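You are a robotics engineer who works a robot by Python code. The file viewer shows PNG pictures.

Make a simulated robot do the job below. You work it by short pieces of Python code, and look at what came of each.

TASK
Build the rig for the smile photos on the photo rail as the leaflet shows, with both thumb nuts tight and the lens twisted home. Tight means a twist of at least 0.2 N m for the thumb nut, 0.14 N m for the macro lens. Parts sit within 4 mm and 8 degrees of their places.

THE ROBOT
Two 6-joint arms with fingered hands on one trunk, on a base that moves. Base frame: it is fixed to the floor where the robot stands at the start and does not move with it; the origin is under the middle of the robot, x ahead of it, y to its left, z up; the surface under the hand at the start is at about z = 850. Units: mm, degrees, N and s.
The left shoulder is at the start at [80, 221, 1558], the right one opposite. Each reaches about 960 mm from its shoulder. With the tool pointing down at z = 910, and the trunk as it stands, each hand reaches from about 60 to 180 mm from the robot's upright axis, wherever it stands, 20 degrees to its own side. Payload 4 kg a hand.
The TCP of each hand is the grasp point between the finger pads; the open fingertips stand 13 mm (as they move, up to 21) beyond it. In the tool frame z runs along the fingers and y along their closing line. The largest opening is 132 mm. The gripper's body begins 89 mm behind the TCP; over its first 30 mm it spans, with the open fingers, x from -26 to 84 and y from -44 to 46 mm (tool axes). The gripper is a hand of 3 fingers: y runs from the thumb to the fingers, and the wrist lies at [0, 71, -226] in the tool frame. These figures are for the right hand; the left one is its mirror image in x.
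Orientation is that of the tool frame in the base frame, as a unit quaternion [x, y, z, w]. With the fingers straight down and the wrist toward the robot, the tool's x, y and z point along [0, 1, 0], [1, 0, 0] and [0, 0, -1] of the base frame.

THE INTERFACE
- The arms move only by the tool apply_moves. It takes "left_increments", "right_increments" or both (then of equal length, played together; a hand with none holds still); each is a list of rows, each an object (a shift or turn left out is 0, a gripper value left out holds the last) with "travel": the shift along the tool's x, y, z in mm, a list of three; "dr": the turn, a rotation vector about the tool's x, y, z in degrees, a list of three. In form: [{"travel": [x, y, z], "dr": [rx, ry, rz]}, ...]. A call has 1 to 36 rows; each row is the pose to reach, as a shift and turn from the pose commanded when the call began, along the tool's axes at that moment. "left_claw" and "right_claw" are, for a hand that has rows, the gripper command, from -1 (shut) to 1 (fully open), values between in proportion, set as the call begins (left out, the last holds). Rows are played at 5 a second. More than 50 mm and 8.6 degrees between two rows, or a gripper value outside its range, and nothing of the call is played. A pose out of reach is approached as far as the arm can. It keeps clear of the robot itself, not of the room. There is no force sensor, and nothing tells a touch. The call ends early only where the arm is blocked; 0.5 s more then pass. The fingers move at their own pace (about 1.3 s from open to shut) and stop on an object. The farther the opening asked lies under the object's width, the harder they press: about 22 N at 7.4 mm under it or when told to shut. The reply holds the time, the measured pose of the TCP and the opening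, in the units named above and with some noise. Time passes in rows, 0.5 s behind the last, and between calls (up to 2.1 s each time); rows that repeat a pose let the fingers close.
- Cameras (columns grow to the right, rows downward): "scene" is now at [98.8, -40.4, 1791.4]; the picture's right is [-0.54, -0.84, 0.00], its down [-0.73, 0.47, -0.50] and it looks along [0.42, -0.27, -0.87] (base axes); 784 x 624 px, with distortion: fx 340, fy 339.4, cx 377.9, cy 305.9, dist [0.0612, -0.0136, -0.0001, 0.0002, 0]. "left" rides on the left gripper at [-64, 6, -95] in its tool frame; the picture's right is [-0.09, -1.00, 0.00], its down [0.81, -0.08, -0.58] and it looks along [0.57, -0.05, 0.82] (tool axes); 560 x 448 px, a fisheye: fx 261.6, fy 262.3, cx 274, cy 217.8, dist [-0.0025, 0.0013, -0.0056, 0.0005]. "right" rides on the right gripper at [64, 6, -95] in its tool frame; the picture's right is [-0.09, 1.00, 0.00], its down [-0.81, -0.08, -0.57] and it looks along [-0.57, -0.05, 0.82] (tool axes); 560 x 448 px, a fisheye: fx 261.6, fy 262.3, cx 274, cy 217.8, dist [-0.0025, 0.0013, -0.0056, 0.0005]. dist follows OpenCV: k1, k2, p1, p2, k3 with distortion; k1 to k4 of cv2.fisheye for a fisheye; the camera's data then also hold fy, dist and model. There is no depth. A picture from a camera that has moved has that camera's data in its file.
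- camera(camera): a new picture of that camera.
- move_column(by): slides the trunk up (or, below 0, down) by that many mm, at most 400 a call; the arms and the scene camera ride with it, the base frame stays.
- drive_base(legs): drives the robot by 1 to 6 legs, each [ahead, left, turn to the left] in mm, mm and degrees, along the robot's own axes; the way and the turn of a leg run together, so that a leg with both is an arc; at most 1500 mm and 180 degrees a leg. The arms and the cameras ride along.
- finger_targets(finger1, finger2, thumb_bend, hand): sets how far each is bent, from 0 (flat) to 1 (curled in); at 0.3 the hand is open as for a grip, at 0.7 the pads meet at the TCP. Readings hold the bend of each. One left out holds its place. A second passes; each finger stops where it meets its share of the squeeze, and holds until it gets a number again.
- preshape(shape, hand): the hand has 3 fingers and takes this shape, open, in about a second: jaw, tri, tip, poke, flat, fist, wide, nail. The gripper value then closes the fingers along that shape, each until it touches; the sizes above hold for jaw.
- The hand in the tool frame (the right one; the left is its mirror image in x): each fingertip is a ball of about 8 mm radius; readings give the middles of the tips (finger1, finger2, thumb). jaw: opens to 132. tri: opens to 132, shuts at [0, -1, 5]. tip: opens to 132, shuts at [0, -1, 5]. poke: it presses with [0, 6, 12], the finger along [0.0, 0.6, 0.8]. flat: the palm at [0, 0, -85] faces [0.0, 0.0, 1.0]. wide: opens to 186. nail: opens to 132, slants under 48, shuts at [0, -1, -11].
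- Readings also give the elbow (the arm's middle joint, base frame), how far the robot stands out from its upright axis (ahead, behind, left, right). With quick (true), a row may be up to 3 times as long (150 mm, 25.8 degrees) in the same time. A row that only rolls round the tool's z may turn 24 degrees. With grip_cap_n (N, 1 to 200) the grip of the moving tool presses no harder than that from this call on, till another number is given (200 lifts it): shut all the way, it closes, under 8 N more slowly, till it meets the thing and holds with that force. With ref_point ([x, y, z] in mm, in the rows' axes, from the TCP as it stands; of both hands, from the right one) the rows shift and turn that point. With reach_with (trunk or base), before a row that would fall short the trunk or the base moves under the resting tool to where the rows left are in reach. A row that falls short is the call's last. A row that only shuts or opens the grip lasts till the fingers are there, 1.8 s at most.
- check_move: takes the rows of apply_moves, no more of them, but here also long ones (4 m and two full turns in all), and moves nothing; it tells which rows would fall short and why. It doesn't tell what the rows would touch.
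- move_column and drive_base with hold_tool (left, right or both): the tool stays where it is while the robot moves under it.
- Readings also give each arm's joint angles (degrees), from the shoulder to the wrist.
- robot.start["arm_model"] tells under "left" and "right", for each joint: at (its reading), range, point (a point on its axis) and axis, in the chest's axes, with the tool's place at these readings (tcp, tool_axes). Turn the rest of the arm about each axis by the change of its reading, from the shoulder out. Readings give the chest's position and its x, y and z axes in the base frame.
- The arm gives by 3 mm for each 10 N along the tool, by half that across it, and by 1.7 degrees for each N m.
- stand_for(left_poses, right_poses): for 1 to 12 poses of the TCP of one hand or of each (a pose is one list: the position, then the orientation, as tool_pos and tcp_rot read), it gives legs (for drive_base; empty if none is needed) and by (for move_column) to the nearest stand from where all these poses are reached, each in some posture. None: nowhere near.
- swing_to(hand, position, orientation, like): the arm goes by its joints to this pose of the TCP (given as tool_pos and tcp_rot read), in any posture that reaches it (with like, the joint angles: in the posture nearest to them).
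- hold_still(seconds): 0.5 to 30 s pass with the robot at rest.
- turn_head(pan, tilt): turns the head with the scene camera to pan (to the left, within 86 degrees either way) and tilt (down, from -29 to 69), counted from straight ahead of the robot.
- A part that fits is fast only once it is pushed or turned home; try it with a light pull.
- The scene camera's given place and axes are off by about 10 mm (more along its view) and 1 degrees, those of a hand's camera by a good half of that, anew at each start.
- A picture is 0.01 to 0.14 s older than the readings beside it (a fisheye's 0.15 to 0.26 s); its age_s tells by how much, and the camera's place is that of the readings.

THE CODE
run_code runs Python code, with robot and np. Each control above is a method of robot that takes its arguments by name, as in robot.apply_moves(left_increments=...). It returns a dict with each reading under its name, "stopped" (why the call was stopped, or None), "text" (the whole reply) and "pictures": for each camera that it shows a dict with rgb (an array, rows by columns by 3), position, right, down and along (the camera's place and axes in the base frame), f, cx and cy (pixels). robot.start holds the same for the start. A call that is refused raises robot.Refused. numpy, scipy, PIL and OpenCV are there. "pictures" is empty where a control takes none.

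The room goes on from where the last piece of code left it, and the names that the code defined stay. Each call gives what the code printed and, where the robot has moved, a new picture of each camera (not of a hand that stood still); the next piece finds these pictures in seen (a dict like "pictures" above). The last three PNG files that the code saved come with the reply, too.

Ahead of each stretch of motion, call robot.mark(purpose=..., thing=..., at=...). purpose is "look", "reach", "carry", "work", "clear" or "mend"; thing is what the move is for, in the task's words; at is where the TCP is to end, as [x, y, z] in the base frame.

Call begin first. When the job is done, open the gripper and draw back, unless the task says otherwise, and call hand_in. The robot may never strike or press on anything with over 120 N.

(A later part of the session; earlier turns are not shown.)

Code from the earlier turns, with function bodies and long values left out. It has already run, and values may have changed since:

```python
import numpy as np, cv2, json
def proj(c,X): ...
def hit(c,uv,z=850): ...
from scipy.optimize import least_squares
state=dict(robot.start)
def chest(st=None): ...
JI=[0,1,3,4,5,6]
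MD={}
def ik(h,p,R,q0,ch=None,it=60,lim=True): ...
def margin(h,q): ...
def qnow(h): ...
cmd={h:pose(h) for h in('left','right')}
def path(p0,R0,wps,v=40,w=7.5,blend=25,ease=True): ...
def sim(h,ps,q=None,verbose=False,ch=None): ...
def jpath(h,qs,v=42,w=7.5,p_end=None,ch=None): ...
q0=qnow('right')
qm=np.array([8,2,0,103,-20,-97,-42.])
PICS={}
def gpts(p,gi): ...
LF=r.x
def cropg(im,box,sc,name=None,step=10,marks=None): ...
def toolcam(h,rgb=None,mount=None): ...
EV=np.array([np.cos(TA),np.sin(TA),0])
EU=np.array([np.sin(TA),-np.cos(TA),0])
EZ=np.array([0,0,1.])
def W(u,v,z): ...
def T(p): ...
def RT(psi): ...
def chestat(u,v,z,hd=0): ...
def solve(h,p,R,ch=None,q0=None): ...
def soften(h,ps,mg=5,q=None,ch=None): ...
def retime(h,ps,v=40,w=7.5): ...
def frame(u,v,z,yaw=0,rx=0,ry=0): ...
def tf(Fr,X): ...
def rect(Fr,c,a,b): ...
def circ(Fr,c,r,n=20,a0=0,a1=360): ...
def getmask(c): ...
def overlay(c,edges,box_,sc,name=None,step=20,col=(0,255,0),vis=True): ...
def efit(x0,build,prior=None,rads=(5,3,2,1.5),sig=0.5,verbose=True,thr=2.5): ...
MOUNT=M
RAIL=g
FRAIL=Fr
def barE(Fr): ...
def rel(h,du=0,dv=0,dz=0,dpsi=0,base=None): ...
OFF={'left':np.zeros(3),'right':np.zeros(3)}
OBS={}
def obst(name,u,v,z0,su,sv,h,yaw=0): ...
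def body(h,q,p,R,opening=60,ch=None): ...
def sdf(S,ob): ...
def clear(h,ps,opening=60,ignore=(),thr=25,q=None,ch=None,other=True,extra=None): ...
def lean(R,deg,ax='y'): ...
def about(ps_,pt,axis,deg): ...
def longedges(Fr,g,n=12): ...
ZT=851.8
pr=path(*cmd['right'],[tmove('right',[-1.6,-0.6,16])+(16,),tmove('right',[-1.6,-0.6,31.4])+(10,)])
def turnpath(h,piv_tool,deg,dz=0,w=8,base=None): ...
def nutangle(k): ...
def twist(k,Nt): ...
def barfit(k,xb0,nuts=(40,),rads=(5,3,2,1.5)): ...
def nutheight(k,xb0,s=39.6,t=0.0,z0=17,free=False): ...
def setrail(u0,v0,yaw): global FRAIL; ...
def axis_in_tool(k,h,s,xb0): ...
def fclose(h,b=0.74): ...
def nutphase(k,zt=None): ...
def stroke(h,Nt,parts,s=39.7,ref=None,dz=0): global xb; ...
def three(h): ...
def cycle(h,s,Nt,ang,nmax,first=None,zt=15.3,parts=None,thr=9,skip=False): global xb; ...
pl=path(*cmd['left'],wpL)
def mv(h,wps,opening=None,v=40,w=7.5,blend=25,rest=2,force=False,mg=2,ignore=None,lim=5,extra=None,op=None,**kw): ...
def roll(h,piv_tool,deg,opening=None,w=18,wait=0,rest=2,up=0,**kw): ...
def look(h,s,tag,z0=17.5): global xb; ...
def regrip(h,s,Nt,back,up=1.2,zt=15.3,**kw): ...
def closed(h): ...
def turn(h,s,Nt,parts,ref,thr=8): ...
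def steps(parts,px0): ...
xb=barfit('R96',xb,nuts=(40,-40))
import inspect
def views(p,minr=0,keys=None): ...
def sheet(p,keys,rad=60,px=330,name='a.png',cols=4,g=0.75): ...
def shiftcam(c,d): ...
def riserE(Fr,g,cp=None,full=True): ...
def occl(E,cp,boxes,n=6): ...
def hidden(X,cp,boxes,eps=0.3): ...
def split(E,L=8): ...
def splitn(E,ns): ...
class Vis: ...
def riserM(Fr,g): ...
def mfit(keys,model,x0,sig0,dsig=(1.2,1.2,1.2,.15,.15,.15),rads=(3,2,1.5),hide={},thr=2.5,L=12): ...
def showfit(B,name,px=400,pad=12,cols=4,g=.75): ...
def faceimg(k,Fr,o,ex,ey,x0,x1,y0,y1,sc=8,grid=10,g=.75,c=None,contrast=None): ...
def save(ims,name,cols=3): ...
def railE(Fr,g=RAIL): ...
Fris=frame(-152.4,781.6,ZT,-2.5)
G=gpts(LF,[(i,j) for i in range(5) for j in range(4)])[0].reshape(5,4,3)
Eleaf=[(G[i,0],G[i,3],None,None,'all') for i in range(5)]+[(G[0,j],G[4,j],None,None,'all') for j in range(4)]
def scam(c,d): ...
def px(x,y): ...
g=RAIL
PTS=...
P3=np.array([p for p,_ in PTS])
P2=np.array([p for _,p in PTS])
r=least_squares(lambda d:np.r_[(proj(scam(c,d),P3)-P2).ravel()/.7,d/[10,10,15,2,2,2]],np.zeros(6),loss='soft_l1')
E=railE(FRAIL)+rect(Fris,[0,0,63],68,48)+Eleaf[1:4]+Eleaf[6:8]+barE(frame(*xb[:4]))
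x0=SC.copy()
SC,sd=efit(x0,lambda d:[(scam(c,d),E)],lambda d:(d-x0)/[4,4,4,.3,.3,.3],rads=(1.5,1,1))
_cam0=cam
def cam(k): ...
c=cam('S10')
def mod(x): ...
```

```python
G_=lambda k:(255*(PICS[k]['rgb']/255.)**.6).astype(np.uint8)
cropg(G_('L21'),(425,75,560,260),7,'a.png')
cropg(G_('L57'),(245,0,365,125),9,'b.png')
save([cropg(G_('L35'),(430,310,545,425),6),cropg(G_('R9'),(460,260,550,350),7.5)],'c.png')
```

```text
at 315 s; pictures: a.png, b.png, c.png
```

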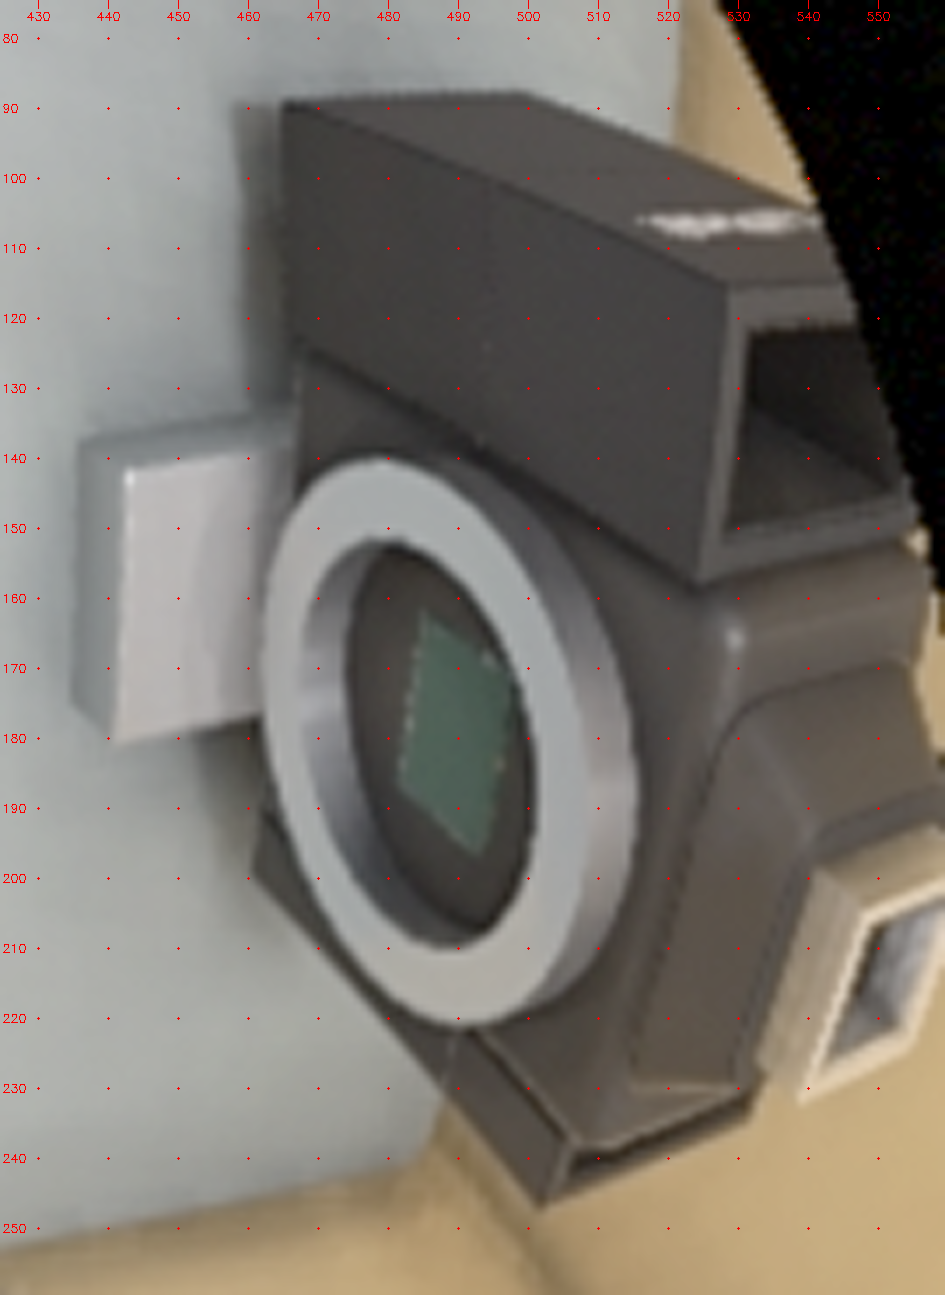

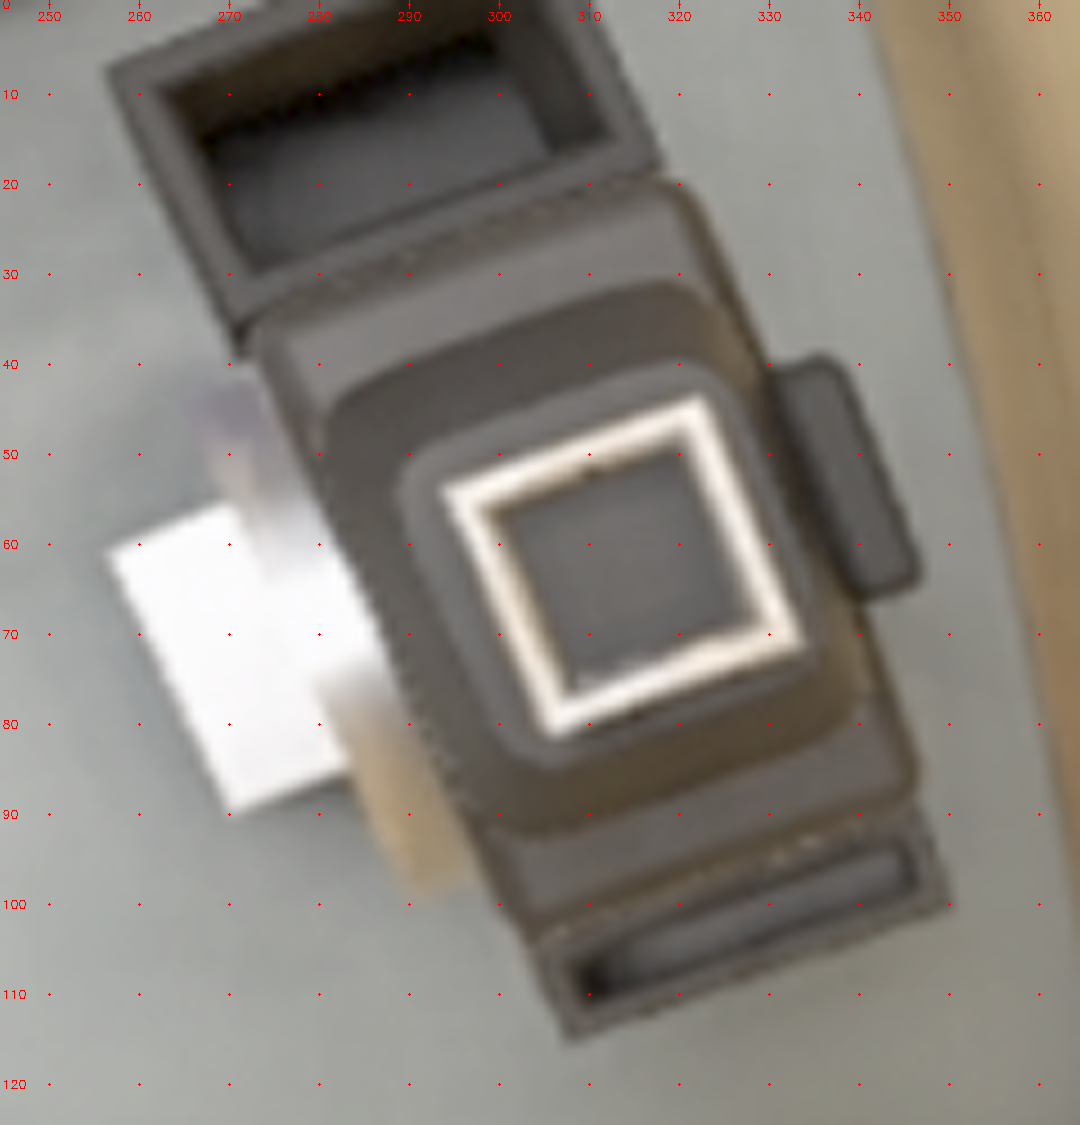

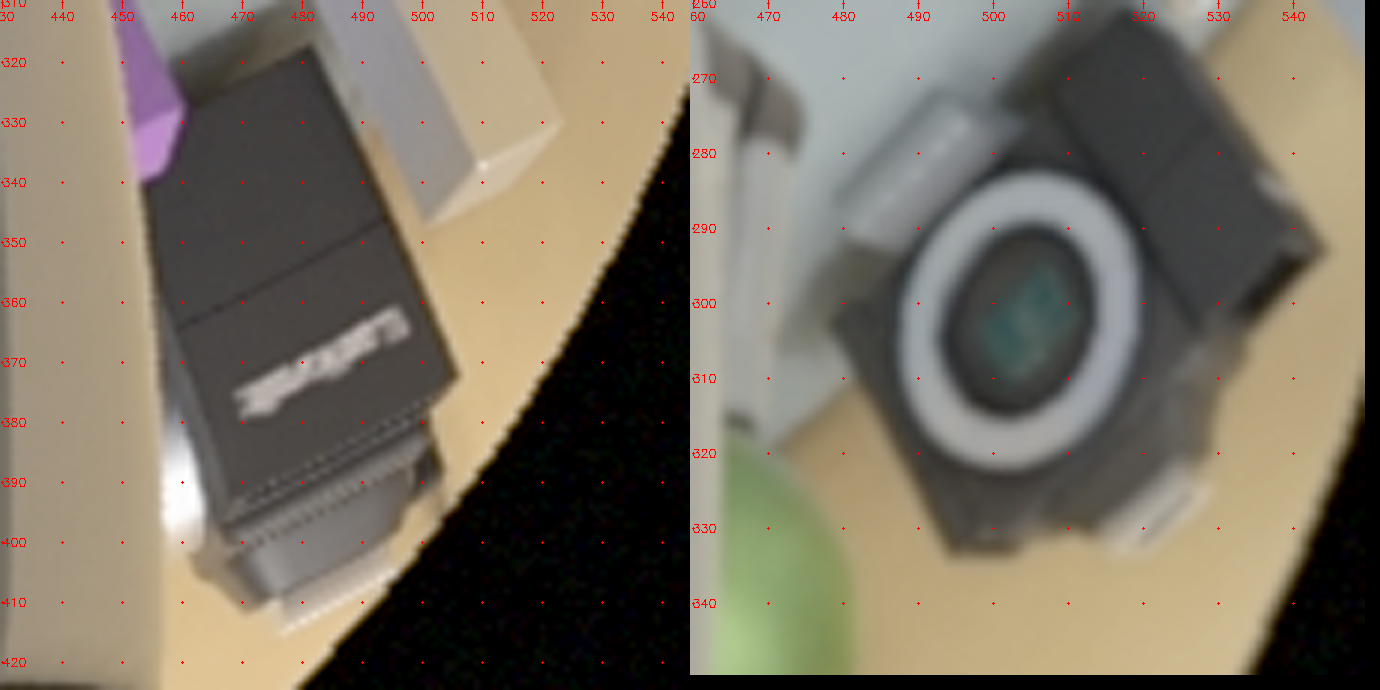

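```python
def pfit(obs,model,x0,sig0,dsig=(1.2,1.2,1.2,.15,.15,.15),s=0.5):
    keys=list(obs);x0=np.array(x0,float);n=len(x0);nd=len(dsig);X0=np.r_[x0,np.zeros(nd*len(keys))];S=np.r_[sig0,np.tile(dsig,len(keys))];cs=[cam(k) for k in keys]
    def res(x,parts=False):
        P=model(x[:n]);o=[]
        for i,k in enumerate(keys):
            c=shiftcam(cs[i],x[n+nd*i:n+nd*i+nd]) if nd else cs[i];o.append(proj(c,np.array([P[a] for a in obs[k]]))-np.array(list(obs[k].values())))
        if parts:return o
        return np.r_[np.concatenate([a.ravel() for a in o])/s,(x-X0)/S]
    r=least_squares(res,X0,loss='soft_l1');sd=np.sqrt(np.diag(np.linalg.pinv(r.jac.T@r.jac)))
    for k,o in zip(keys,res(r.x,True)):print(k,dict(zip(obs[k],np.linalg.norm(o,axis=1).round(1).tolist())))
    print('x',r.x[:n].round(1));print('sd',sd[:n].round(1));return r.x[:n],[shiftcam(cs[i],r.x[n+nd*i:n+nd*i+nd]) if nd else cs[i] for i in range(len(keys))]
def cbP(x):
    Fr=frame(x[0],x[1],ZT,x[2]);t,yw0,yw1,zw,zb,yc1,zc,hs,zh,xf,wf,zf,xh=x[3:]
    P=dict(wft=[t,yw0,zw],wfb=[t,yw0,zb],wbb=[-t,yw0,zb],wbt=[-t,yw0,zw],wift=[t,yw1,zw],wibt=[-t,yw1,zw],cft=[t,yc1,zc],cbt=[-t,yc1,zc],cfb=[t,yc1,zb],
      fnt=[xf,-wf,zf],fft=[xf,wf,zf],fnb=[xf,-wf,0],ffb=[xf,wf,0],hff=[xh+hs,hs,zh],hfn=[xh+hs,-hs,zh],hbn=[xh-hs,-hs,zh],hbf=[xh-hs,hs,zh])
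    return {k:tf(Fr,np.array(v,float)) for k,v in P.items()}
obs={'L21':dict(wft=(528,115),wfb=(464.5,89),wbb=(499.5,87.5),wift=(524,158),cft=(502,247),cbt=(532,234.5),cfb=(460.3,199.5),fnt=(442.7,141.7),fft=(440.7,181),fnb=(435.7,137.5),ffb=(434.5,175),hff=(538.5,232.5),hfn=(547.5,205.5)),
'L57':dict(wft=(256,7.3),wift=(271,39.5),wibt=(318.3,18),cft=(307.8,116),cbt=(351,100.5),hfn=(293.5,54),hbn=(322.5,43.3),hbf=(334,71.2),hff=(305.5,82),fnt=(256,60.8),fft=(270.3,90.3)),
'L35':dict(wbt=(506,372.3),wft=(467,397.5),wbb=(481.3,317)),'R9':dict(wbt=(544.5,293),cft=(494,333),cfb=(478.3,302.3))}
xc,cs=pfit(obs,cbP,[-298,885,19,23,-70,-38,90,10,50,90,12,115,50,20,10,0],[20]*16)
Fcb=frame(xc[0],xc[1],ZT,xc[2])
save([faceimg('L21',Fcb,[xc[3]+10,0,0],[0,1,0],[0,0,1],-80,60,-10,130,5.5,g=.6,c=cs[0]),faceimg('R9',Fcb,[xc[3]+10,0,0],[0,1,0],[0,0,1],-80,60,-10,130,5.5,g=.6,c=cs[3]),
faceimg('L57',Fcb,[0,0,xc[6]],[1,0,0],[0,1,0],-70,70,-80,60,5.5,g=.6,c=cs[1]),faceimg('L35',Fcb,[0,xc[4],0],[1,0,0],[0,0,1],-70,70,-10,130,5.5,g=.6,c=cs[2])],'a.png',2)
```

```text
L21 {'wft': 0.4, 'wfb': 0.7, 'wbb': 0.5, 'wift': 0.5, 'cft': 0.9, 'cbt': 0.7, 'cfb': 0.2, 'fnt': 0.5, 'fft': 0.3, 'fnb': 0.6, 'ffb': 0.3, 'hff': 0.2, 'hfn': 1.1}
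L57 {'wft': 0.1, 'wift': 3.4, 'wibt': 0.4, 'cft': 0.6, 'cbt': 0.7, 'hfn': 0.2, 'hbn': 0.2, 'hbf': 0.2, 'hff': 0.3, 'fnt': 0.4, 'fft': 0.3}
L35 {'wbt': 0.4, 'wft': 4.3, 'wbb': 0.1}
R9 {'wbt': 0.7, 'cft': 0.8, 'cfb': 0.6}
x [-295.1  875.9    8.    22.7  -66.2  -35.4   88.9   14.    47.5   89.3   12.5  115.9   49.4   20.1   12.6    0.7]
sd [1.1 0.9 0.2 0.2 0.4 0.4 0.7 0.8 0.5 0.9 0.2 0.8 0.5 0.3 0.8 0.3]
at 315 s; pictures: a.png
```

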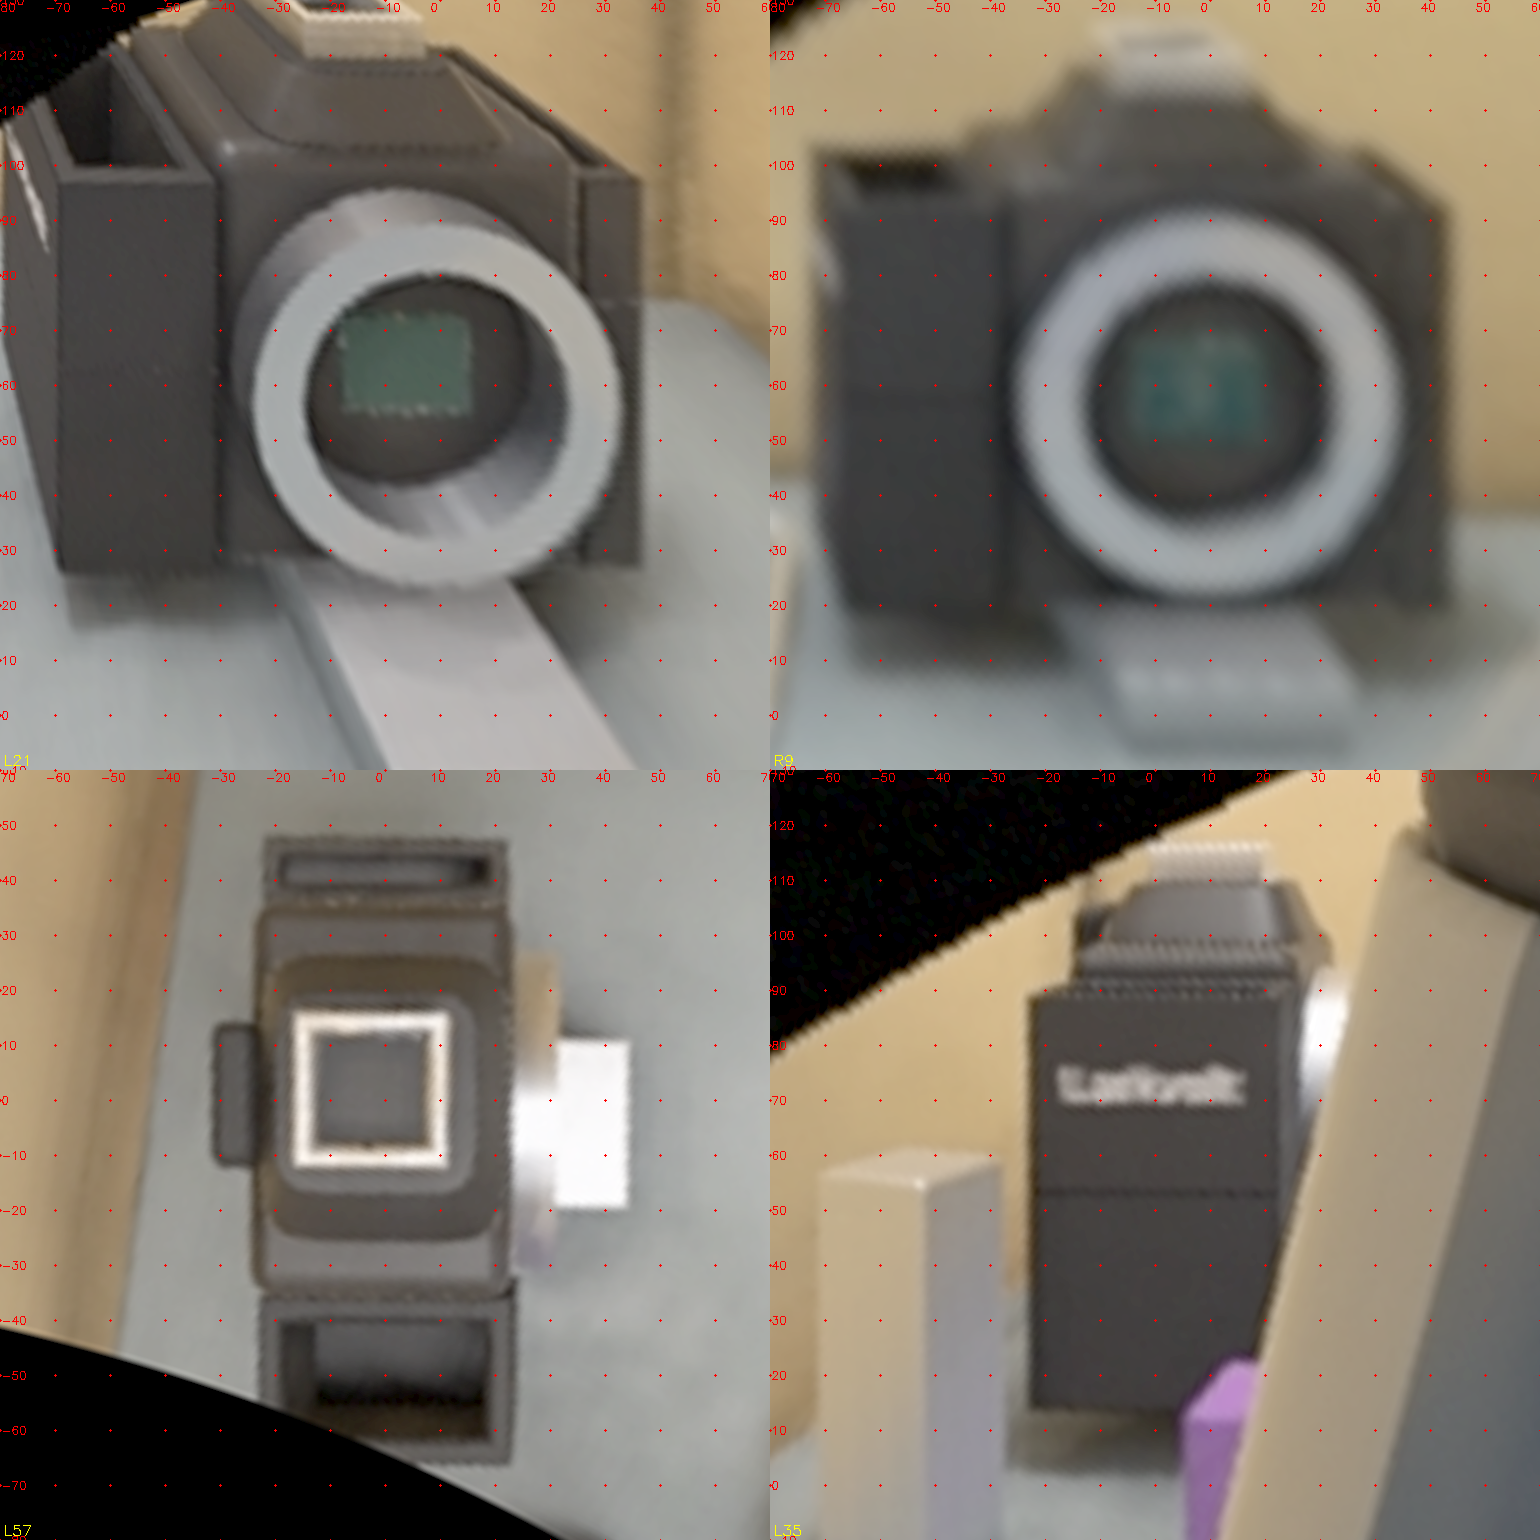

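```python
print([k for k in PICS['R3']])
def prof(k,x):
    c=toolcam(k) if len(inspect.signature(toolcam).parameters)==1 else None
    return faceimg(k,(np.zeros(3),np.eye(3)),[x,0,0],[0,1,0],[0,0,-1],-95,95,-25,100,4,c=c,g=.55)
ws={k:(PICS[k].get('width') or PICS[k].get('w')) for k in PICS};print({k:v for k,v in ws.items() if v is not None})
```

```text
['position', 'right', 'down', 'along', 'f', 'cx', 'cy', 'fy', 'dist', 'model', 'age_s', 'rgb', 'h', 'state', 'cmd', 'stand', '_g']
{}
at 315 s; pictures: none, as the robot has not moved
```

```python
ws={k:round(PICS[k]['state'][PICS[k]['h']+'_gripper_width']) for k in PICS if PICS[k]['h']!='scene'};print(ws)
def prof(k,x):
    h=PICS[k]['h'];c=toolcam(h,PICS[k]['rgb'],MOUNT[h])
    im=faceimg(k,(np.zeros(3),np.eye(3)),[x,0,0],[0,1,0],[0,0,-1],-95,95,-25,100,4,c=c,g=.55);cv2.putText(im,str(ws[k])+' x=%d'%x,(60,im.shape[0]-5),0,.5,(255,255,0),1);return im
save([prof('R3',0),prof('R3',12),prof('R96',0),prof('R96',12)],'a.png',2)
print(PICS['R3']['state']['right_fingertips'],PICS['R96']['state']['right_fingertips'])
```

```text
{'R0': 132, 'L0': 132, 'R1': 132, 'R2': 132, 'R3': 132, 'R4': 132, 'R4old': 132, 'L1': 132, 'R5': 132, 'L2': 132, 'R6': 132, 'L3': 62, 'L4': 30, 'L5': 47, 'L6': 32, 'L7': 3, 'L8': 46, 'L9': 35, 'L10': 6, 'R7': 48, 'R8': 24, 'L11': 47, 'L12': 47, 'L13': 34, 'L14': 33, 'R9': 47, 'L15': 33, 'L16': 33, 'L17': 33, 'L18': 48, 'L19': 44, 'R10': 44, 'L20': 19, 'R11': 18, 'R12': 18, 'L21': 17, 'L22': 17, 'L23': 17, 'L24': 17, 'L25': 17, 'L26': 18, 'L27': 21, 'L28': 20, 'L29': 23, 'L30': 16, 'L31': 52, 'L32': 40, 'L33': 20, 'L34': 16, 'L35': 17, 'L36': 17, 'L37': 40, 'L38': 19, 'L39': 18, 'L40': 18, 'L41': 39, 'L42': 39, 'L43': 19, 'L44': 19, 'L45': 19, 'L46': 38, 'L47': 19, 'L48': 18, 'L49': 38, 'L50': 18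, 'L51': 19, 'L52': 19, 'L53': 37, 'L54': 21, 'L55': 20, 'L56': 20, 'L57': 39, 'R13': 18, 'R14': 18, 'R15': 18, 'R16': 18, 'R60': 45, 'R61': 20, 'R62': 19, 'R63': 44, 'R64': 20, 'R65': 18, 'R66': 18, 'R67': 44, 'R68': 18, 'R69': 17, 'R70': 18, 'R71': 17, 'R72': 44, 'R73': 19, 'R74': 18, 'R75': 17, 'R76': 17, 'R77': 17, 'R78': 34, 'R79': 17, 'R80': 17, 'R81': 15, 'R82': 45, 'R83': 44, 'R84': 19, 'R85': 16, 'R86': 16, 'R87': 44, 'R88': 17, 'R89': 18, 'R90': 17, 'R91': 17, 'R92': 17, 'R93': 17, 'R94': 17, 'R95': 17, 'R96': 50}
[[11.6, 73.7, 5.1], [-11.2, 73.5, 5.1], [-0.4, -75.1, 4.1]] [[12.0, 33.3, 6.1], [-12.4, 32.9, 5.4], [0.2, -33.8, 3.1]]
at 315 s; pictures: a.png
```

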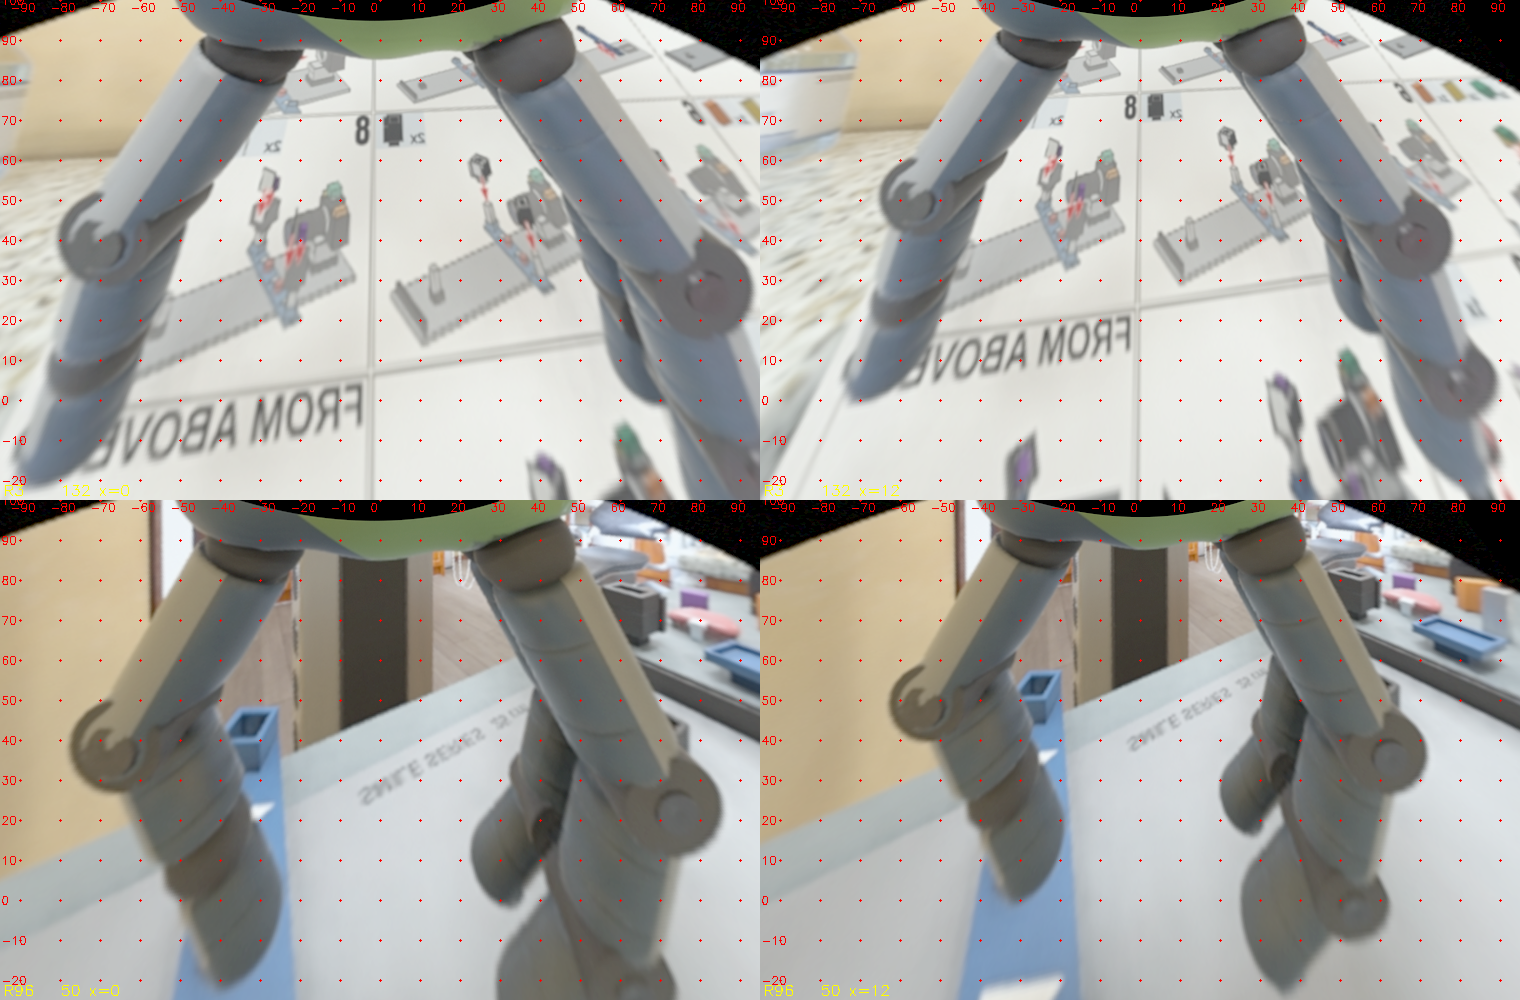

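```python
F0=frame(0,0,0)
save([faceimg(k,F0,[0,0,z_],[1,0,0],[0,1,0],200,700,370,640,1.6,grid=50,g=.7) for k in ('S10','S6','S5') for z_ in (ZT,ZT+35)],'a.png',2)
for nm,p in dict(tray=(292,555,880),post2=(405,575,890),orange=(490,545,880),flash2=(295,445,890),ujaw=(405,470,870),purple2=(480,455,870)).items():print(nm,[(v[0],v[1]) for v in views(W(*p))][:12])
```

```text
tray [('R4', 182), ('R6', 242), ('R0', 384), ('R5', 422), ('R96', 474), ('R85', 499), ('R94', 503), ('R65', 509), ('L1', 556)]
post2 [('R4', 178), ('R3', 208), ('R6', 278), ('R0', 481), ('R65', 620), ('L1', 656)]
orange [('R3', 172), ('R4', 228), ('R0', 568), ('L1', 733)]
flash2 [('R0', 416), ('L1', 542)]
ujaw [('R0', 509), ('R96', 599), ('R80', 613)]
purple2 [('R0', 581), ('R96', 672)]
at 315 s; pictures: a.png
```

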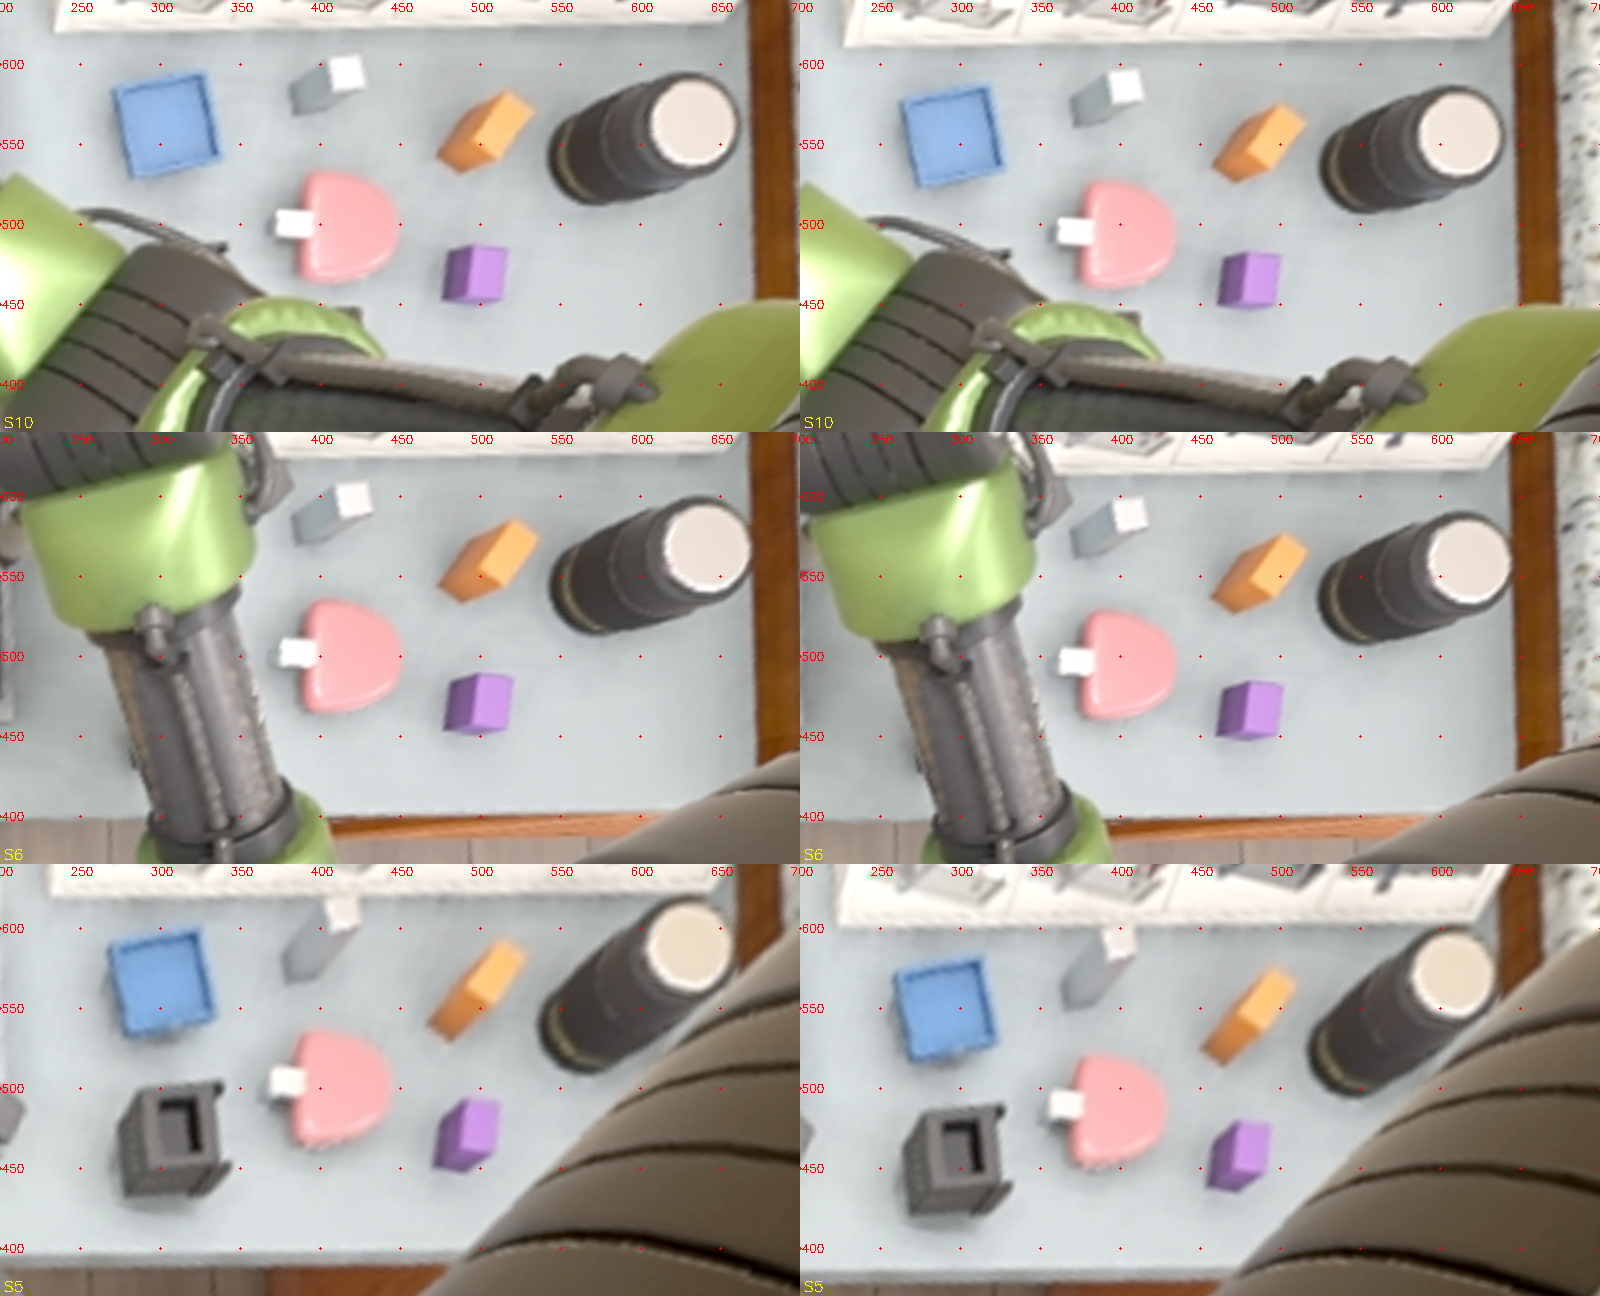

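```python
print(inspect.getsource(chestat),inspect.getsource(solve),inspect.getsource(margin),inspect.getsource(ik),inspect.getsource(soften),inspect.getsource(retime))
obst('lens',572,538,ZT,56,56,100);obst('orange',492,550,ZT,20,34,50,-30);obst('purple2',488,465,ZT,22,32,36,-8);obst('post2',392,578,ZT,20,20,62,8);obst('ujaw',398,493,ZT,75,68,42);obst('tray',294,556,ZT,58,58,36,11);obst('flash2',296,452,ZT,52,58,70,7)
obst('counter',666+300,690,0,600,660,935)
obst('riser',-152.4,781.6,ZT,68,48,63,-2.5)
def obcam(Fr):
    for nm,c_,s in(('camera',[0,-9.3,52],[45.4,113.7,76]),('camtop',[-3,0,103],[54,44,26]),('camring',[28,0,56.5],[10,62,62]),('camfoot',[19.4,0,6],[60,40,12])):OBS[nm]=((tf(Fr,np.array(c_,float)),Fr[1]),np.array(s,float)/2)
obcam(Fcb)
print({k:(T(OBS[k][0][0]).round(),OBS[k][1]*2) for k in('wallL','wallB','table','leaflet')})
print(state['right_joint angles'],state['left_joint angles'],state['chest position'],state['trunk travel left (down, up)'])
```

```text
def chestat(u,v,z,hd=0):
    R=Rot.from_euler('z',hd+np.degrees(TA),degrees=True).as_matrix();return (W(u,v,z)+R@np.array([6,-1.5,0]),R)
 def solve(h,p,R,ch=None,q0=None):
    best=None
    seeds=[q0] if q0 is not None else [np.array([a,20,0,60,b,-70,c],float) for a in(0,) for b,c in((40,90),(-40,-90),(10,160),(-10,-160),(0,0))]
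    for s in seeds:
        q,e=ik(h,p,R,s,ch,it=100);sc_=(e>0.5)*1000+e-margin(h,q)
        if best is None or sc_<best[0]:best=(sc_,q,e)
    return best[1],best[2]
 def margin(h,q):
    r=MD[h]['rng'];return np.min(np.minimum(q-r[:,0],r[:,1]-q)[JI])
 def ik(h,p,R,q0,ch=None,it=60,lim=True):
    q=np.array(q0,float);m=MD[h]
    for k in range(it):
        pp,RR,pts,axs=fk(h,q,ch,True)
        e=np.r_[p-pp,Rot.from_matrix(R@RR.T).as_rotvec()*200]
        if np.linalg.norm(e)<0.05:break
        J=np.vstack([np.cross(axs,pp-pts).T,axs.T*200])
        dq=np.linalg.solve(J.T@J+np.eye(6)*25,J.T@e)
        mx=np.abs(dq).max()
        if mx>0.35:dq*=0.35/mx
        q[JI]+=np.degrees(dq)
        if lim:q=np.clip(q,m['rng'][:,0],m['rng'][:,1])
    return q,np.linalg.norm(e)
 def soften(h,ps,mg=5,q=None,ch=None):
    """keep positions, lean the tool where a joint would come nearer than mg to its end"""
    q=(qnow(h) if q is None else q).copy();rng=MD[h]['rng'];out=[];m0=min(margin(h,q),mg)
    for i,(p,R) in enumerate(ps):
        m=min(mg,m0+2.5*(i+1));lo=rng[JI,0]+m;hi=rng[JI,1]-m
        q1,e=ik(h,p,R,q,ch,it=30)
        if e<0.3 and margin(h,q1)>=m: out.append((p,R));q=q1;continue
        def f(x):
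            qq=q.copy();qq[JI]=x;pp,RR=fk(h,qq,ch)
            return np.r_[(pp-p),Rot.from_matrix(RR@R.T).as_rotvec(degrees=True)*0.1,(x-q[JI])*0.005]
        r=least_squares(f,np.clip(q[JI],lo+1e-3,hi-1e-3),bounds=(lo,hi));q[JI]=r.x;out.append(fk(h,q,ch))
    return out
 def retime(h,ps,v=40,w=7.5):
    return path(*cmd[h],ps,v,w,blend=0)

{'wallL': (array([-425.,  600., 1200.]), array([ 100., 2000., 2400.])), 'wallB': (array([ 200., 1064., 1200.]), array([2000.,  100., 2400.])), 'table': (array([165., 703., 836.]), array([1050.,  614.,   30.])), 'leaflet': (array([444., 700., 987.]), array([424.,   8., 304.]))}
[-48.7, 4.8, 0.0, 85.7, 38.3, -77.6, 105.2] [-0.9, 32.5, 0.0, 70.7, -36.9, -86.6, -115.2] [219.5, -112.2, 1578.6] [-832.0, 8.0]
at 315 s; pictures: none, as the robot has not moved
```

```python
def solve2(h,p,R,ch=None,mgmin=-99):
    out=[]
    sh=(ch or chest())[0]+(ch or chest())[1]@MD[h]['pt'][0];d=(ch or chest())[1].T@(p+R@np.array([0,71,-226.])-sh);az=np.degrees(np.arctan2(d[1],d[0]))*(1 if h=='left' else -1)
    for b,c6,c7 in((40,-70,90),(-40,-70,-90),(0,-70,0),(10,-60,160),(-10,-60,-160),(120,-70,0),(-120,-70,0),(40,70,-90),(-40,70,90),(0,70,0)):
        q,e=ik(h,p,R,np.array([np.clip(az,-100,100),10,0,60,b,c6,c7],float),ch,it=60)
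        if e<.5 and margin(h,q)>mgmin and not any(np.abs(q-o).max()<3 for o in out):out.append(q)
    return sorted(out,key=lambda q:-margin(h,q))
def Rside(hd,al=0,up=1):
    z=np.cos(np.radians(al))*(-np.sin(np.radians(hd))*EU+np.cos(np.radians(hd))*EV)-np.sin(np.radians(al))*EZ;x=up*(EZ-z*(z@EZ));x/=np.linalg.norm(x);return np.stack([x,np.cross(z,x),z],1)
def near(h,p,R,q,op,ch=None,ignore=(),thr=25,extra=None):
    out={}
    for nm,S in zip(('arm','hand','fin'),body(h,q,p,R,op,ch)):
        for k,ob in OBS.items():
            if k in ignore:continue
            d=sdf(S,ob).min()
            if d<thr:out[k+'/'+nm]=int(round(d))
    return out
for zc in(1500,1420,1340):
    ch=chestat(33.7,237.5,zc,.5)
    for hd in(0,-10,-20,-30):
        p=W(572,538,ZT+52);R=Rside(hd)
        print(zc,hd,[(q.round().astype(int).tolist(),int(margin('right',q))) for q in solve2('right',p,R,ch)[:2]],[near('right',p,R,q,85,ch,('lens',)) for q in solve2('right',p,R,ch)[:1]])
AX=W(-215,528.9,973.1)
for zc in(1580,1500,1420,1340):
    ch=chestat(33.7,237.5,zc,.5);o=[]
    for sw in range(-90,91,15):
        p,R=about((AX,RT(0)),AX,-EU,sw);s=solve2('right',p,R,ch);o.append((sw,[(int(margin('right',q)),int(q[4]),int(q[5]),int(q[6])) for q in s[:1]]))
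    print(zc,o)
```

```text
1500 0 [] []
1500 -10 [] []
1500 -20 [([94, 1, 0, 55, 76, -109, -36], 5), ([94, 1, 0, 55, -104, 109, 144], 5)] [{'table/arm': 10, 'purple2/arm': 7, 'table/hand': 24, 'purple2/hand': 0, 'orange/fin': 3, 'purple2/fin': 6}]
1500 -30 [([94, -6, 0, 62, 82, -101, -34], 13), ([94, -6, 0, 62, -98, 101, 146], 13)] [{'table/arm': 10, 'purple2/arm': -10, 'table/hand': 24, 'purple2/hand': -11, 'orange/fin': -3, 'purple2/fin': 5}]
1420 0 [] []
1420 -10 [] []
1420 -20 [([94, -7, 0, 79, 82, -112, -19], 2), ([94, -7, 0, 79, -98, 112, 161], 2)] [{'table/arm': 10, 'purple2/arm': 7, 'table/hand': 24, 'purple2/hand': 0, 'orange/fin': 3, 'purple2/fin': 6}]
1420 -30 [([94, -13, 0, 85, 86, -102, -19], 12), ([94, -13, 0, 85, -94, 102, 161], 10)] [{'table/arm': 10, 'purple2/arm': -10, 'table/hand': 24, 'purple2/hand': -11, 'orange/fin': -3, 'purple2/fin': 5}]
1340 0 [] []
1340 -10 [] []
1340 -20 [([94, -11, 0, 97, 88, -114, -4], 1)] [{'table/arm': 10, 'purple2/arm': 7, 'table/hand': 24, 'purple2/hand': 0, 'orange/fin': 3, 'purple2/fin': 6}]
1340 -30 [([94, -17, 0, 102, 89, -103, -5], 11)] [{'table/arm': 10, 'purple2/arm': -10, 'table/hand': 24, 'purple2/hand': -11, 'orange/fin': -3, 'purple2/fin': 5}]
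1580 [(-90, [(15, -54, -70, 118)]), (-75, [(18, -36, -75, 99)]), (-60, [(23, -19, -80, 87)]), (-45, [(27, -4, -87, 78)]), (-30, [(20, 9, -94, 72)]), (-15, [(14, 23, -100, 67)]), (0, [(10, 35, -104, 62)]), (15, [(8, 44, -106, 54)]), (30, []), (45, []), (60, []), (75, []), (90, [])]
1500 [(-90, [(15, -50, -83, 100)]), (-75, [(18, -34, -88, 90)]), (-60, [(20, -19, -94, 82)]), (-45, [(14, -4, -100, 77)]), (-30, [(7, 10, -107, 74)]), (-15, [(2, 24, -112, 72)]), (0, []), (15, []), (30, []), (45, []), (60, []), (75, []), (90, [])]
1420 [(-90, [(15, -49, -93, 89)]), (-75, [(15, 144, 99, -97)]), (-60, [(8, -20, -106, 77)]), (-45, [(1, -5, -113, 76)]), (-30, []), (-15, []), (0, []), (15, []), (30, []), (45, []), (60, []), (75, []), (90, [])]
1340 [(-90, [(13, -51, -101, 79)]), (-75, [(5, 142, 109, -105)]), (-60, []), (-45, []), (-30, []), (-15, []), (0, []), (15, []), (30, []), (45, []), (60, []), (75, []), (90, [])]
at 315 s; pictures: none, as the robot has not moved
```

```python
print(state['stands out'])
p=W(572,538,ZT+57)
for hd in(-5,-12):
  R=Rside(hd)
  for bu,bv in((34,237),(34,130),(130,237),(130,130),(230,237),(230,130),(330,200)):
    o=[]
    for zc in(1560,1500,1420):
        ch=chestat(bu,bv,zc,.5);s=[q for q in solve2('right',p,R,ch) if q[5]<0]
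        o.append((zc,[(q.round().astype(int).tolist(),int(margin('right',q))) for q in s[:1]]))
        if s:nr=near('right',p,R,s[0],85,ch,('lens',))
    print(hd,bu,bv,o)
  print(nr)
```

```text
[722.0, 290.0, 346.0, 321.0]
-5 34 237 [(1560, []), (1500, []), (1420, [])]
-5 34 130 [(1560, []), (1500, [([76, 15, 0, 38, 77, -106, -39], 8)]), (1420, [([76, 4, 0, 68, 83, -110, -19], 5)])]
-5 130 237 [(1560, [([94, 6, 0, 35, 59, -114, -55], 1)]), (1500, []), (1420, [])]
-5 130 130 [(1560, [([72, 9, 0, 30, 77, -100, -52], 14)]), (1500, [([72, -3, 0, 60, 81, -104, -33], 11)]), (1420, [([72, -10, 0, 83, 85, -105, -18], 9)])]
-5 230 237 [(1560, []), (1500, []), (1420, [])]
-5 230 130 [(1560, [([62, -8, 0, 51, 85, -94, -47], 20)]), (1500, [([62, -16, 0, 73, 86, -95, -34], 19)]), (1420, [([62, -23, 0, 93, 88, -96, -20], 18)])]
-5 330 200 [(1560, [([73, -23, 0, 61, 76, -101, -53], 14)]), (1500, [([73, -31, 0, 81, 78, -103, -42], 11)]), (1420, [([73, -39, 0, 101, 81, -105, -30], 9)])]
{'table/arm': 16, 'counter/arm': 10, 'orange/fin': 11, 'purple2/fin': 15}
-12 34 237 [(1560, []), (1500, []), (1420, [])]
-12 34 130 [(1560, []), (1500, [([76, 8, 0, 47, 82, -101, -35], 14)]), (1420, [([76, -1, 0, 73, 86, -103, -17], 12)])]
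-12 130 237 [(1560, [([95, 0, 0, 43, 65, -111, -52], 3)]), (1500, []), (1420, [])]
-12 130 130 [(1560, [([71, 3, 0, 39, 84, -95, -48], 19)]), (1500, [([71, -7, 0, 65, 86, -97, -33], 18)]), (1420, [([71, -14, 0, 87, 87, -98, -18], 17)])]
-12 230 237 [(1560, [([-82, -39, 0, 57, -124, -80, -104], 25)]), (1500, []), (1420, [([-82, -62, 0, 97, -120, -70, -120], 4)])]
-12 230 130 [(1560, [([59, -11, 0, 54, 93, -87, -47], 27)]), (1500, [([59, -20, 0, 75, 92, -87, -35], 28)]), (1420, [([59, -27, 0, 95, 91, -86, -21], 28)])]
-12 330 200 [(1560, [([68, -26, 0, 62, 86, -93, -53], 21)]), (1500, [([68, -34, 0, 81, 86, -94, -43], 21)]), (1420, [([67, -43, 0, 101, 87, -94, -31], 20)])]
{'table/arm': 16, 'purple2/arm': 24, 'purple2/hand': 14, 'orange/fin': 7, 'purple2/fin': 14}
at 315 s; pictures: none, as the robot has not moved
```

```python
def short(s):return [(q.round().astype(int)[JI].tolist()) for q in s[:1]]
pA=tf(Fcb,np.array([3,-9.3,82.]))
for bv in(237.5,275):
  for zc in(1580,1540,1500,1460):
    ch=chestat(33.7,bv,zc,.5)
    print(bv,zc,[(t,[(short(s),int(margin('left',s[0]))) for s in [solve2('left',pA,lean(lean(RT(8),t,'y'),tx,'x'),ch)] if s]) for t,tx in((0,0),(20,0),(-20,0),(0,5),(0,-5))])
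print(T(lean(RT(8),20,'y')[:,2]),T(lean(RT(8),5,'x')[:,2]))
pD=W(-300.7+3,527.2-9.3,916.6+82)
for zc in(1580,1540,1500):
    ch=chestat(33.7,237.5,zc,.5);print(zc,[(t,[(short(s),int(margin('left',s[0]))) for s in [solve2('left',pD,lean(RT(1),t,'y'),ch)] if s]) for t in(0,20,-20)])
c=cam('L57');print([T(hit(c,uv,ZT)).round(1) for uv in((342,2),(352,60),(362,120))])
```

```text
237.5 1580 [(0, []), (20, []), (-20, []), (0, []), (0, [])]
237.5 1540 [(0, []), (20, []), (-20, []), (0, []), (0, [([[10, 47, 23, -2, -106, -2]], 9)])]
237.5 1500 [(0, [([[10, 50, 23, -2, -114, -3]], 1)]), (20, []), (-20, []), (0, []), (0, [])]
237.5 1460 [(0, []), (20, []), (-20, []), (0, []), (0, [])]
275 1580 [(0, []), (20, []), (-20, []), (0, []), (0, [([[11, 38, 33, -2, -106, -3]], 8)])]
275 1540 [(0, []), (20, [([[3, 43, 28, -13, -113, 11]], 1)]), (-20, [([[18, 50, 14, 8, -107, -18]], 7)]), (0, []), (0, [])]
275 1500 [(0, []), (20, []), (-20, []), (0, []), (0, [])]
275 1460 [(0, []), (20, []), (-20, []), (0, []), (0, [])]
[-0.34 -0.05 -0.94] [ 0.01 -0.09 -1.  ]
1580 [(0, []), (20, []), (-20, [])]
1540 [(0, []), (20, []), (-20, [])]
1500 [(0, []), (20, []), (-20, [])]
[array([-364.3,  811.8,  851.8]), array([-357.9,  888.8,  851.8]), array([-355.8,  970.6,  851.8])]
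at 315 s; pictures: none, as the robot has not moved
```

```python
def clear2(pl,pr,ol,orr,ch=None):
    n=max(len(pl),len(pr));pl=pl+[pl[-1]]*(n-len(pl));pr=pr+[pr[-1]]*(n-len(pr));ql=sim('left',pl,ch=ch)[1];qr=sim('right',pr,ch=ch)[1];d=[]
    for a,b,qa,qb in zip(pl,pr,ql,qr):
        A=np.vstack(body('left',qa,*a,ol,ch));B=np.vstack(body('right',qb,*b,orr,ch));d.append((np.linalg.norm(A[:,None,:3]-B[None,:,:3],axis=2)-A[:,None,3]-B[None,:,3]).min())
    print('arm gap',int(min(d)),'at',int(np.argmin(d)));return min(d)
chL=chestat(200,140,1575,.5)
for z_ in(57,120,180):
    for back in(0,80):
        R=Rside(-7);p=W(572,538,ZT+z_)-R[:,2]*back;s=[q for q in solve2('right',p,R,chL) if q[5]<0];print(z_,back,short(s))
R=Rside(-7,10);pp=W(572-166,538+97.5,ZT+190)-R[:,2]*130;s=[q for q in solve2('right',pp,R) if q[5]<0 and q[4]>0];print(T(pp),short(s));qP=s[0]
q0=qnow('right');qa=ik('right',*rel('right',25,-15,70),q0)[0]
qm=(qa+qP)/2+[0,5,0,8,0,0,0]
pr=jpath('right',[q0,qa,qm,qP],p_end=(pp,R));print([tuple(T(p).round().astype(int).tolist()) for p,_ in pr])
clear('right',pr,50,other=False)
pl=path(*cmd['left'],[(W(-152.4,781.6,ZT+54+60),RT(-92.5))]);clear('left',pl,90,other=False)
pl=[cmd['left']]*(len(pr)-len(pl)-4)+pl;clear2(pl,pr,90,50)
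```

```text
57 0 [[68, -2, 40, 82, -96, -52]]
57 80 [[90, -6, 45, 63, -110, -56]]
120 0 [[68, -13, 67, 84, -98, -36]]
120 80 []
180 0 [[68, -19, 84, 86, -99, -25]]
180 80 []
[ 390.4   508.43 1064.37] []
Traceback (most recent call last):
  File "code144", line 10, in <module>
    R=Rside(-7,10);pp=W(572-166,538+97.5,ZT+190)-R[:,2]*130;s=[q for q in solve2('right',pp,R) if q[5]<0 and q[4]>0];print(T(pp),short(s));qP=s[0]
                                                                                                                                              ~^^^
IndexError: list index out of range
at 315 s; pictures: none, as the robot has not moved
```

```python
for bu,bv in((200,100),(160,90),(220,140)):
  chL=chestat(bu,bv,1575,.5)
  for z_,al,back in((57,0,0),(57,0,25),(120,10,15),(180,25,20),(200,45,30)):
    R=Rside(-7,al);p=W(572,538,ZT+z_)-R[:,2]*back;s=[q for q in solve2('right',p,R,chL) if q[5]<0];print(bu,bv,z_,al,back,short(s))
for al in(45,60):
  for pt in((400,520,1060),(420,480,1080)):
    R=Rside(-15,al);s=[q for q in solve2('right',W(*pt),R) if q[5]<0];print(al,pt,short(s))
```

```text
200 100 57 0 0 [[59, 2, 36, 89, -91, -52]]
200 100 57 0 25 [[64, -1, 40, 85, -94, -52]]
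200 100 120 10 15 [[61, -16, 78, 81, -90, -21]]
200 100 180 25 20 [[58, -22, 105, 71, -91, 9]]
200 100 200 45 30 [[51, -19, 119, 58, -98, 40]]
160 90 57 0 0 [[61, 12, 21, 87, -92, -57]]
160 90 57 0 25 [[66, 7, 28, 83, -95, -54]]
160 90 120 10 15 [[63, -10, 74, 80, -92, -20]]
160 90 180 25 20 [[61, -16, 101, 70, -94, 10]]
160 90 200 45 30 [[54, -13, 114, 58, -102, 39]]
220 140 57 0 0 [[66, -5, 44, 84, -95, -51]]
220 140 57 0 25 [[72, -7, 46, 78, -99, -52]]
220 140 120 10 15 [[68, -21, 82, 78, -96, -24]]
220 140 180 25 20 [[65, -27, 109, 70, -96, 5]]
220 140 200 45 30 [[55, -25, 123, 58, -101, 36]]
45 (400, 520, 1060) [[82, -33, 125, 55, -113, 20]]
45 (420, 480, 1080) []
60 (400, 520, 1060) [[69, -29, 129, 49, -114, 41]]
60 (420, 480, 1080) []
at 315 s; pictures: none, as the robot has not moved
```

```python
Rp=Rside(-10,80);pp=W(330,545,1040)
pr=path(*cmd['right'],[(W(-70,560,1020),RT(-65)),(pp,Rp)],v=42,blend=50);clear('right',pr,50,other=False)
pl=path(*cmd['left'],[(W(-152.4,781.6,ZT+54+60),RT(-92.5))],v=30);clear('left',pl,90,other=False)
pl=[cmd['left']]*(len(pr)-len(pl))+pl;clear2(pl,pr,90,50)
print(OFF)
```

```text
right rows 14 margin 4.3 err 0.0 near {} qend [  39.  -24.    0.  127.   42. -111.   71.]
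left rows 9 margin 18.0 err 0.0 near {} qend [-13.  15.   0.  76. -40. -97. -83.]
arm gap 20 at 0
{'left': array([-1.02, -1.89,  1.67]), 'right': array([0.95, 0.47, 1.72])}
at 315 s; pictures: none, as the robot has not moved
```

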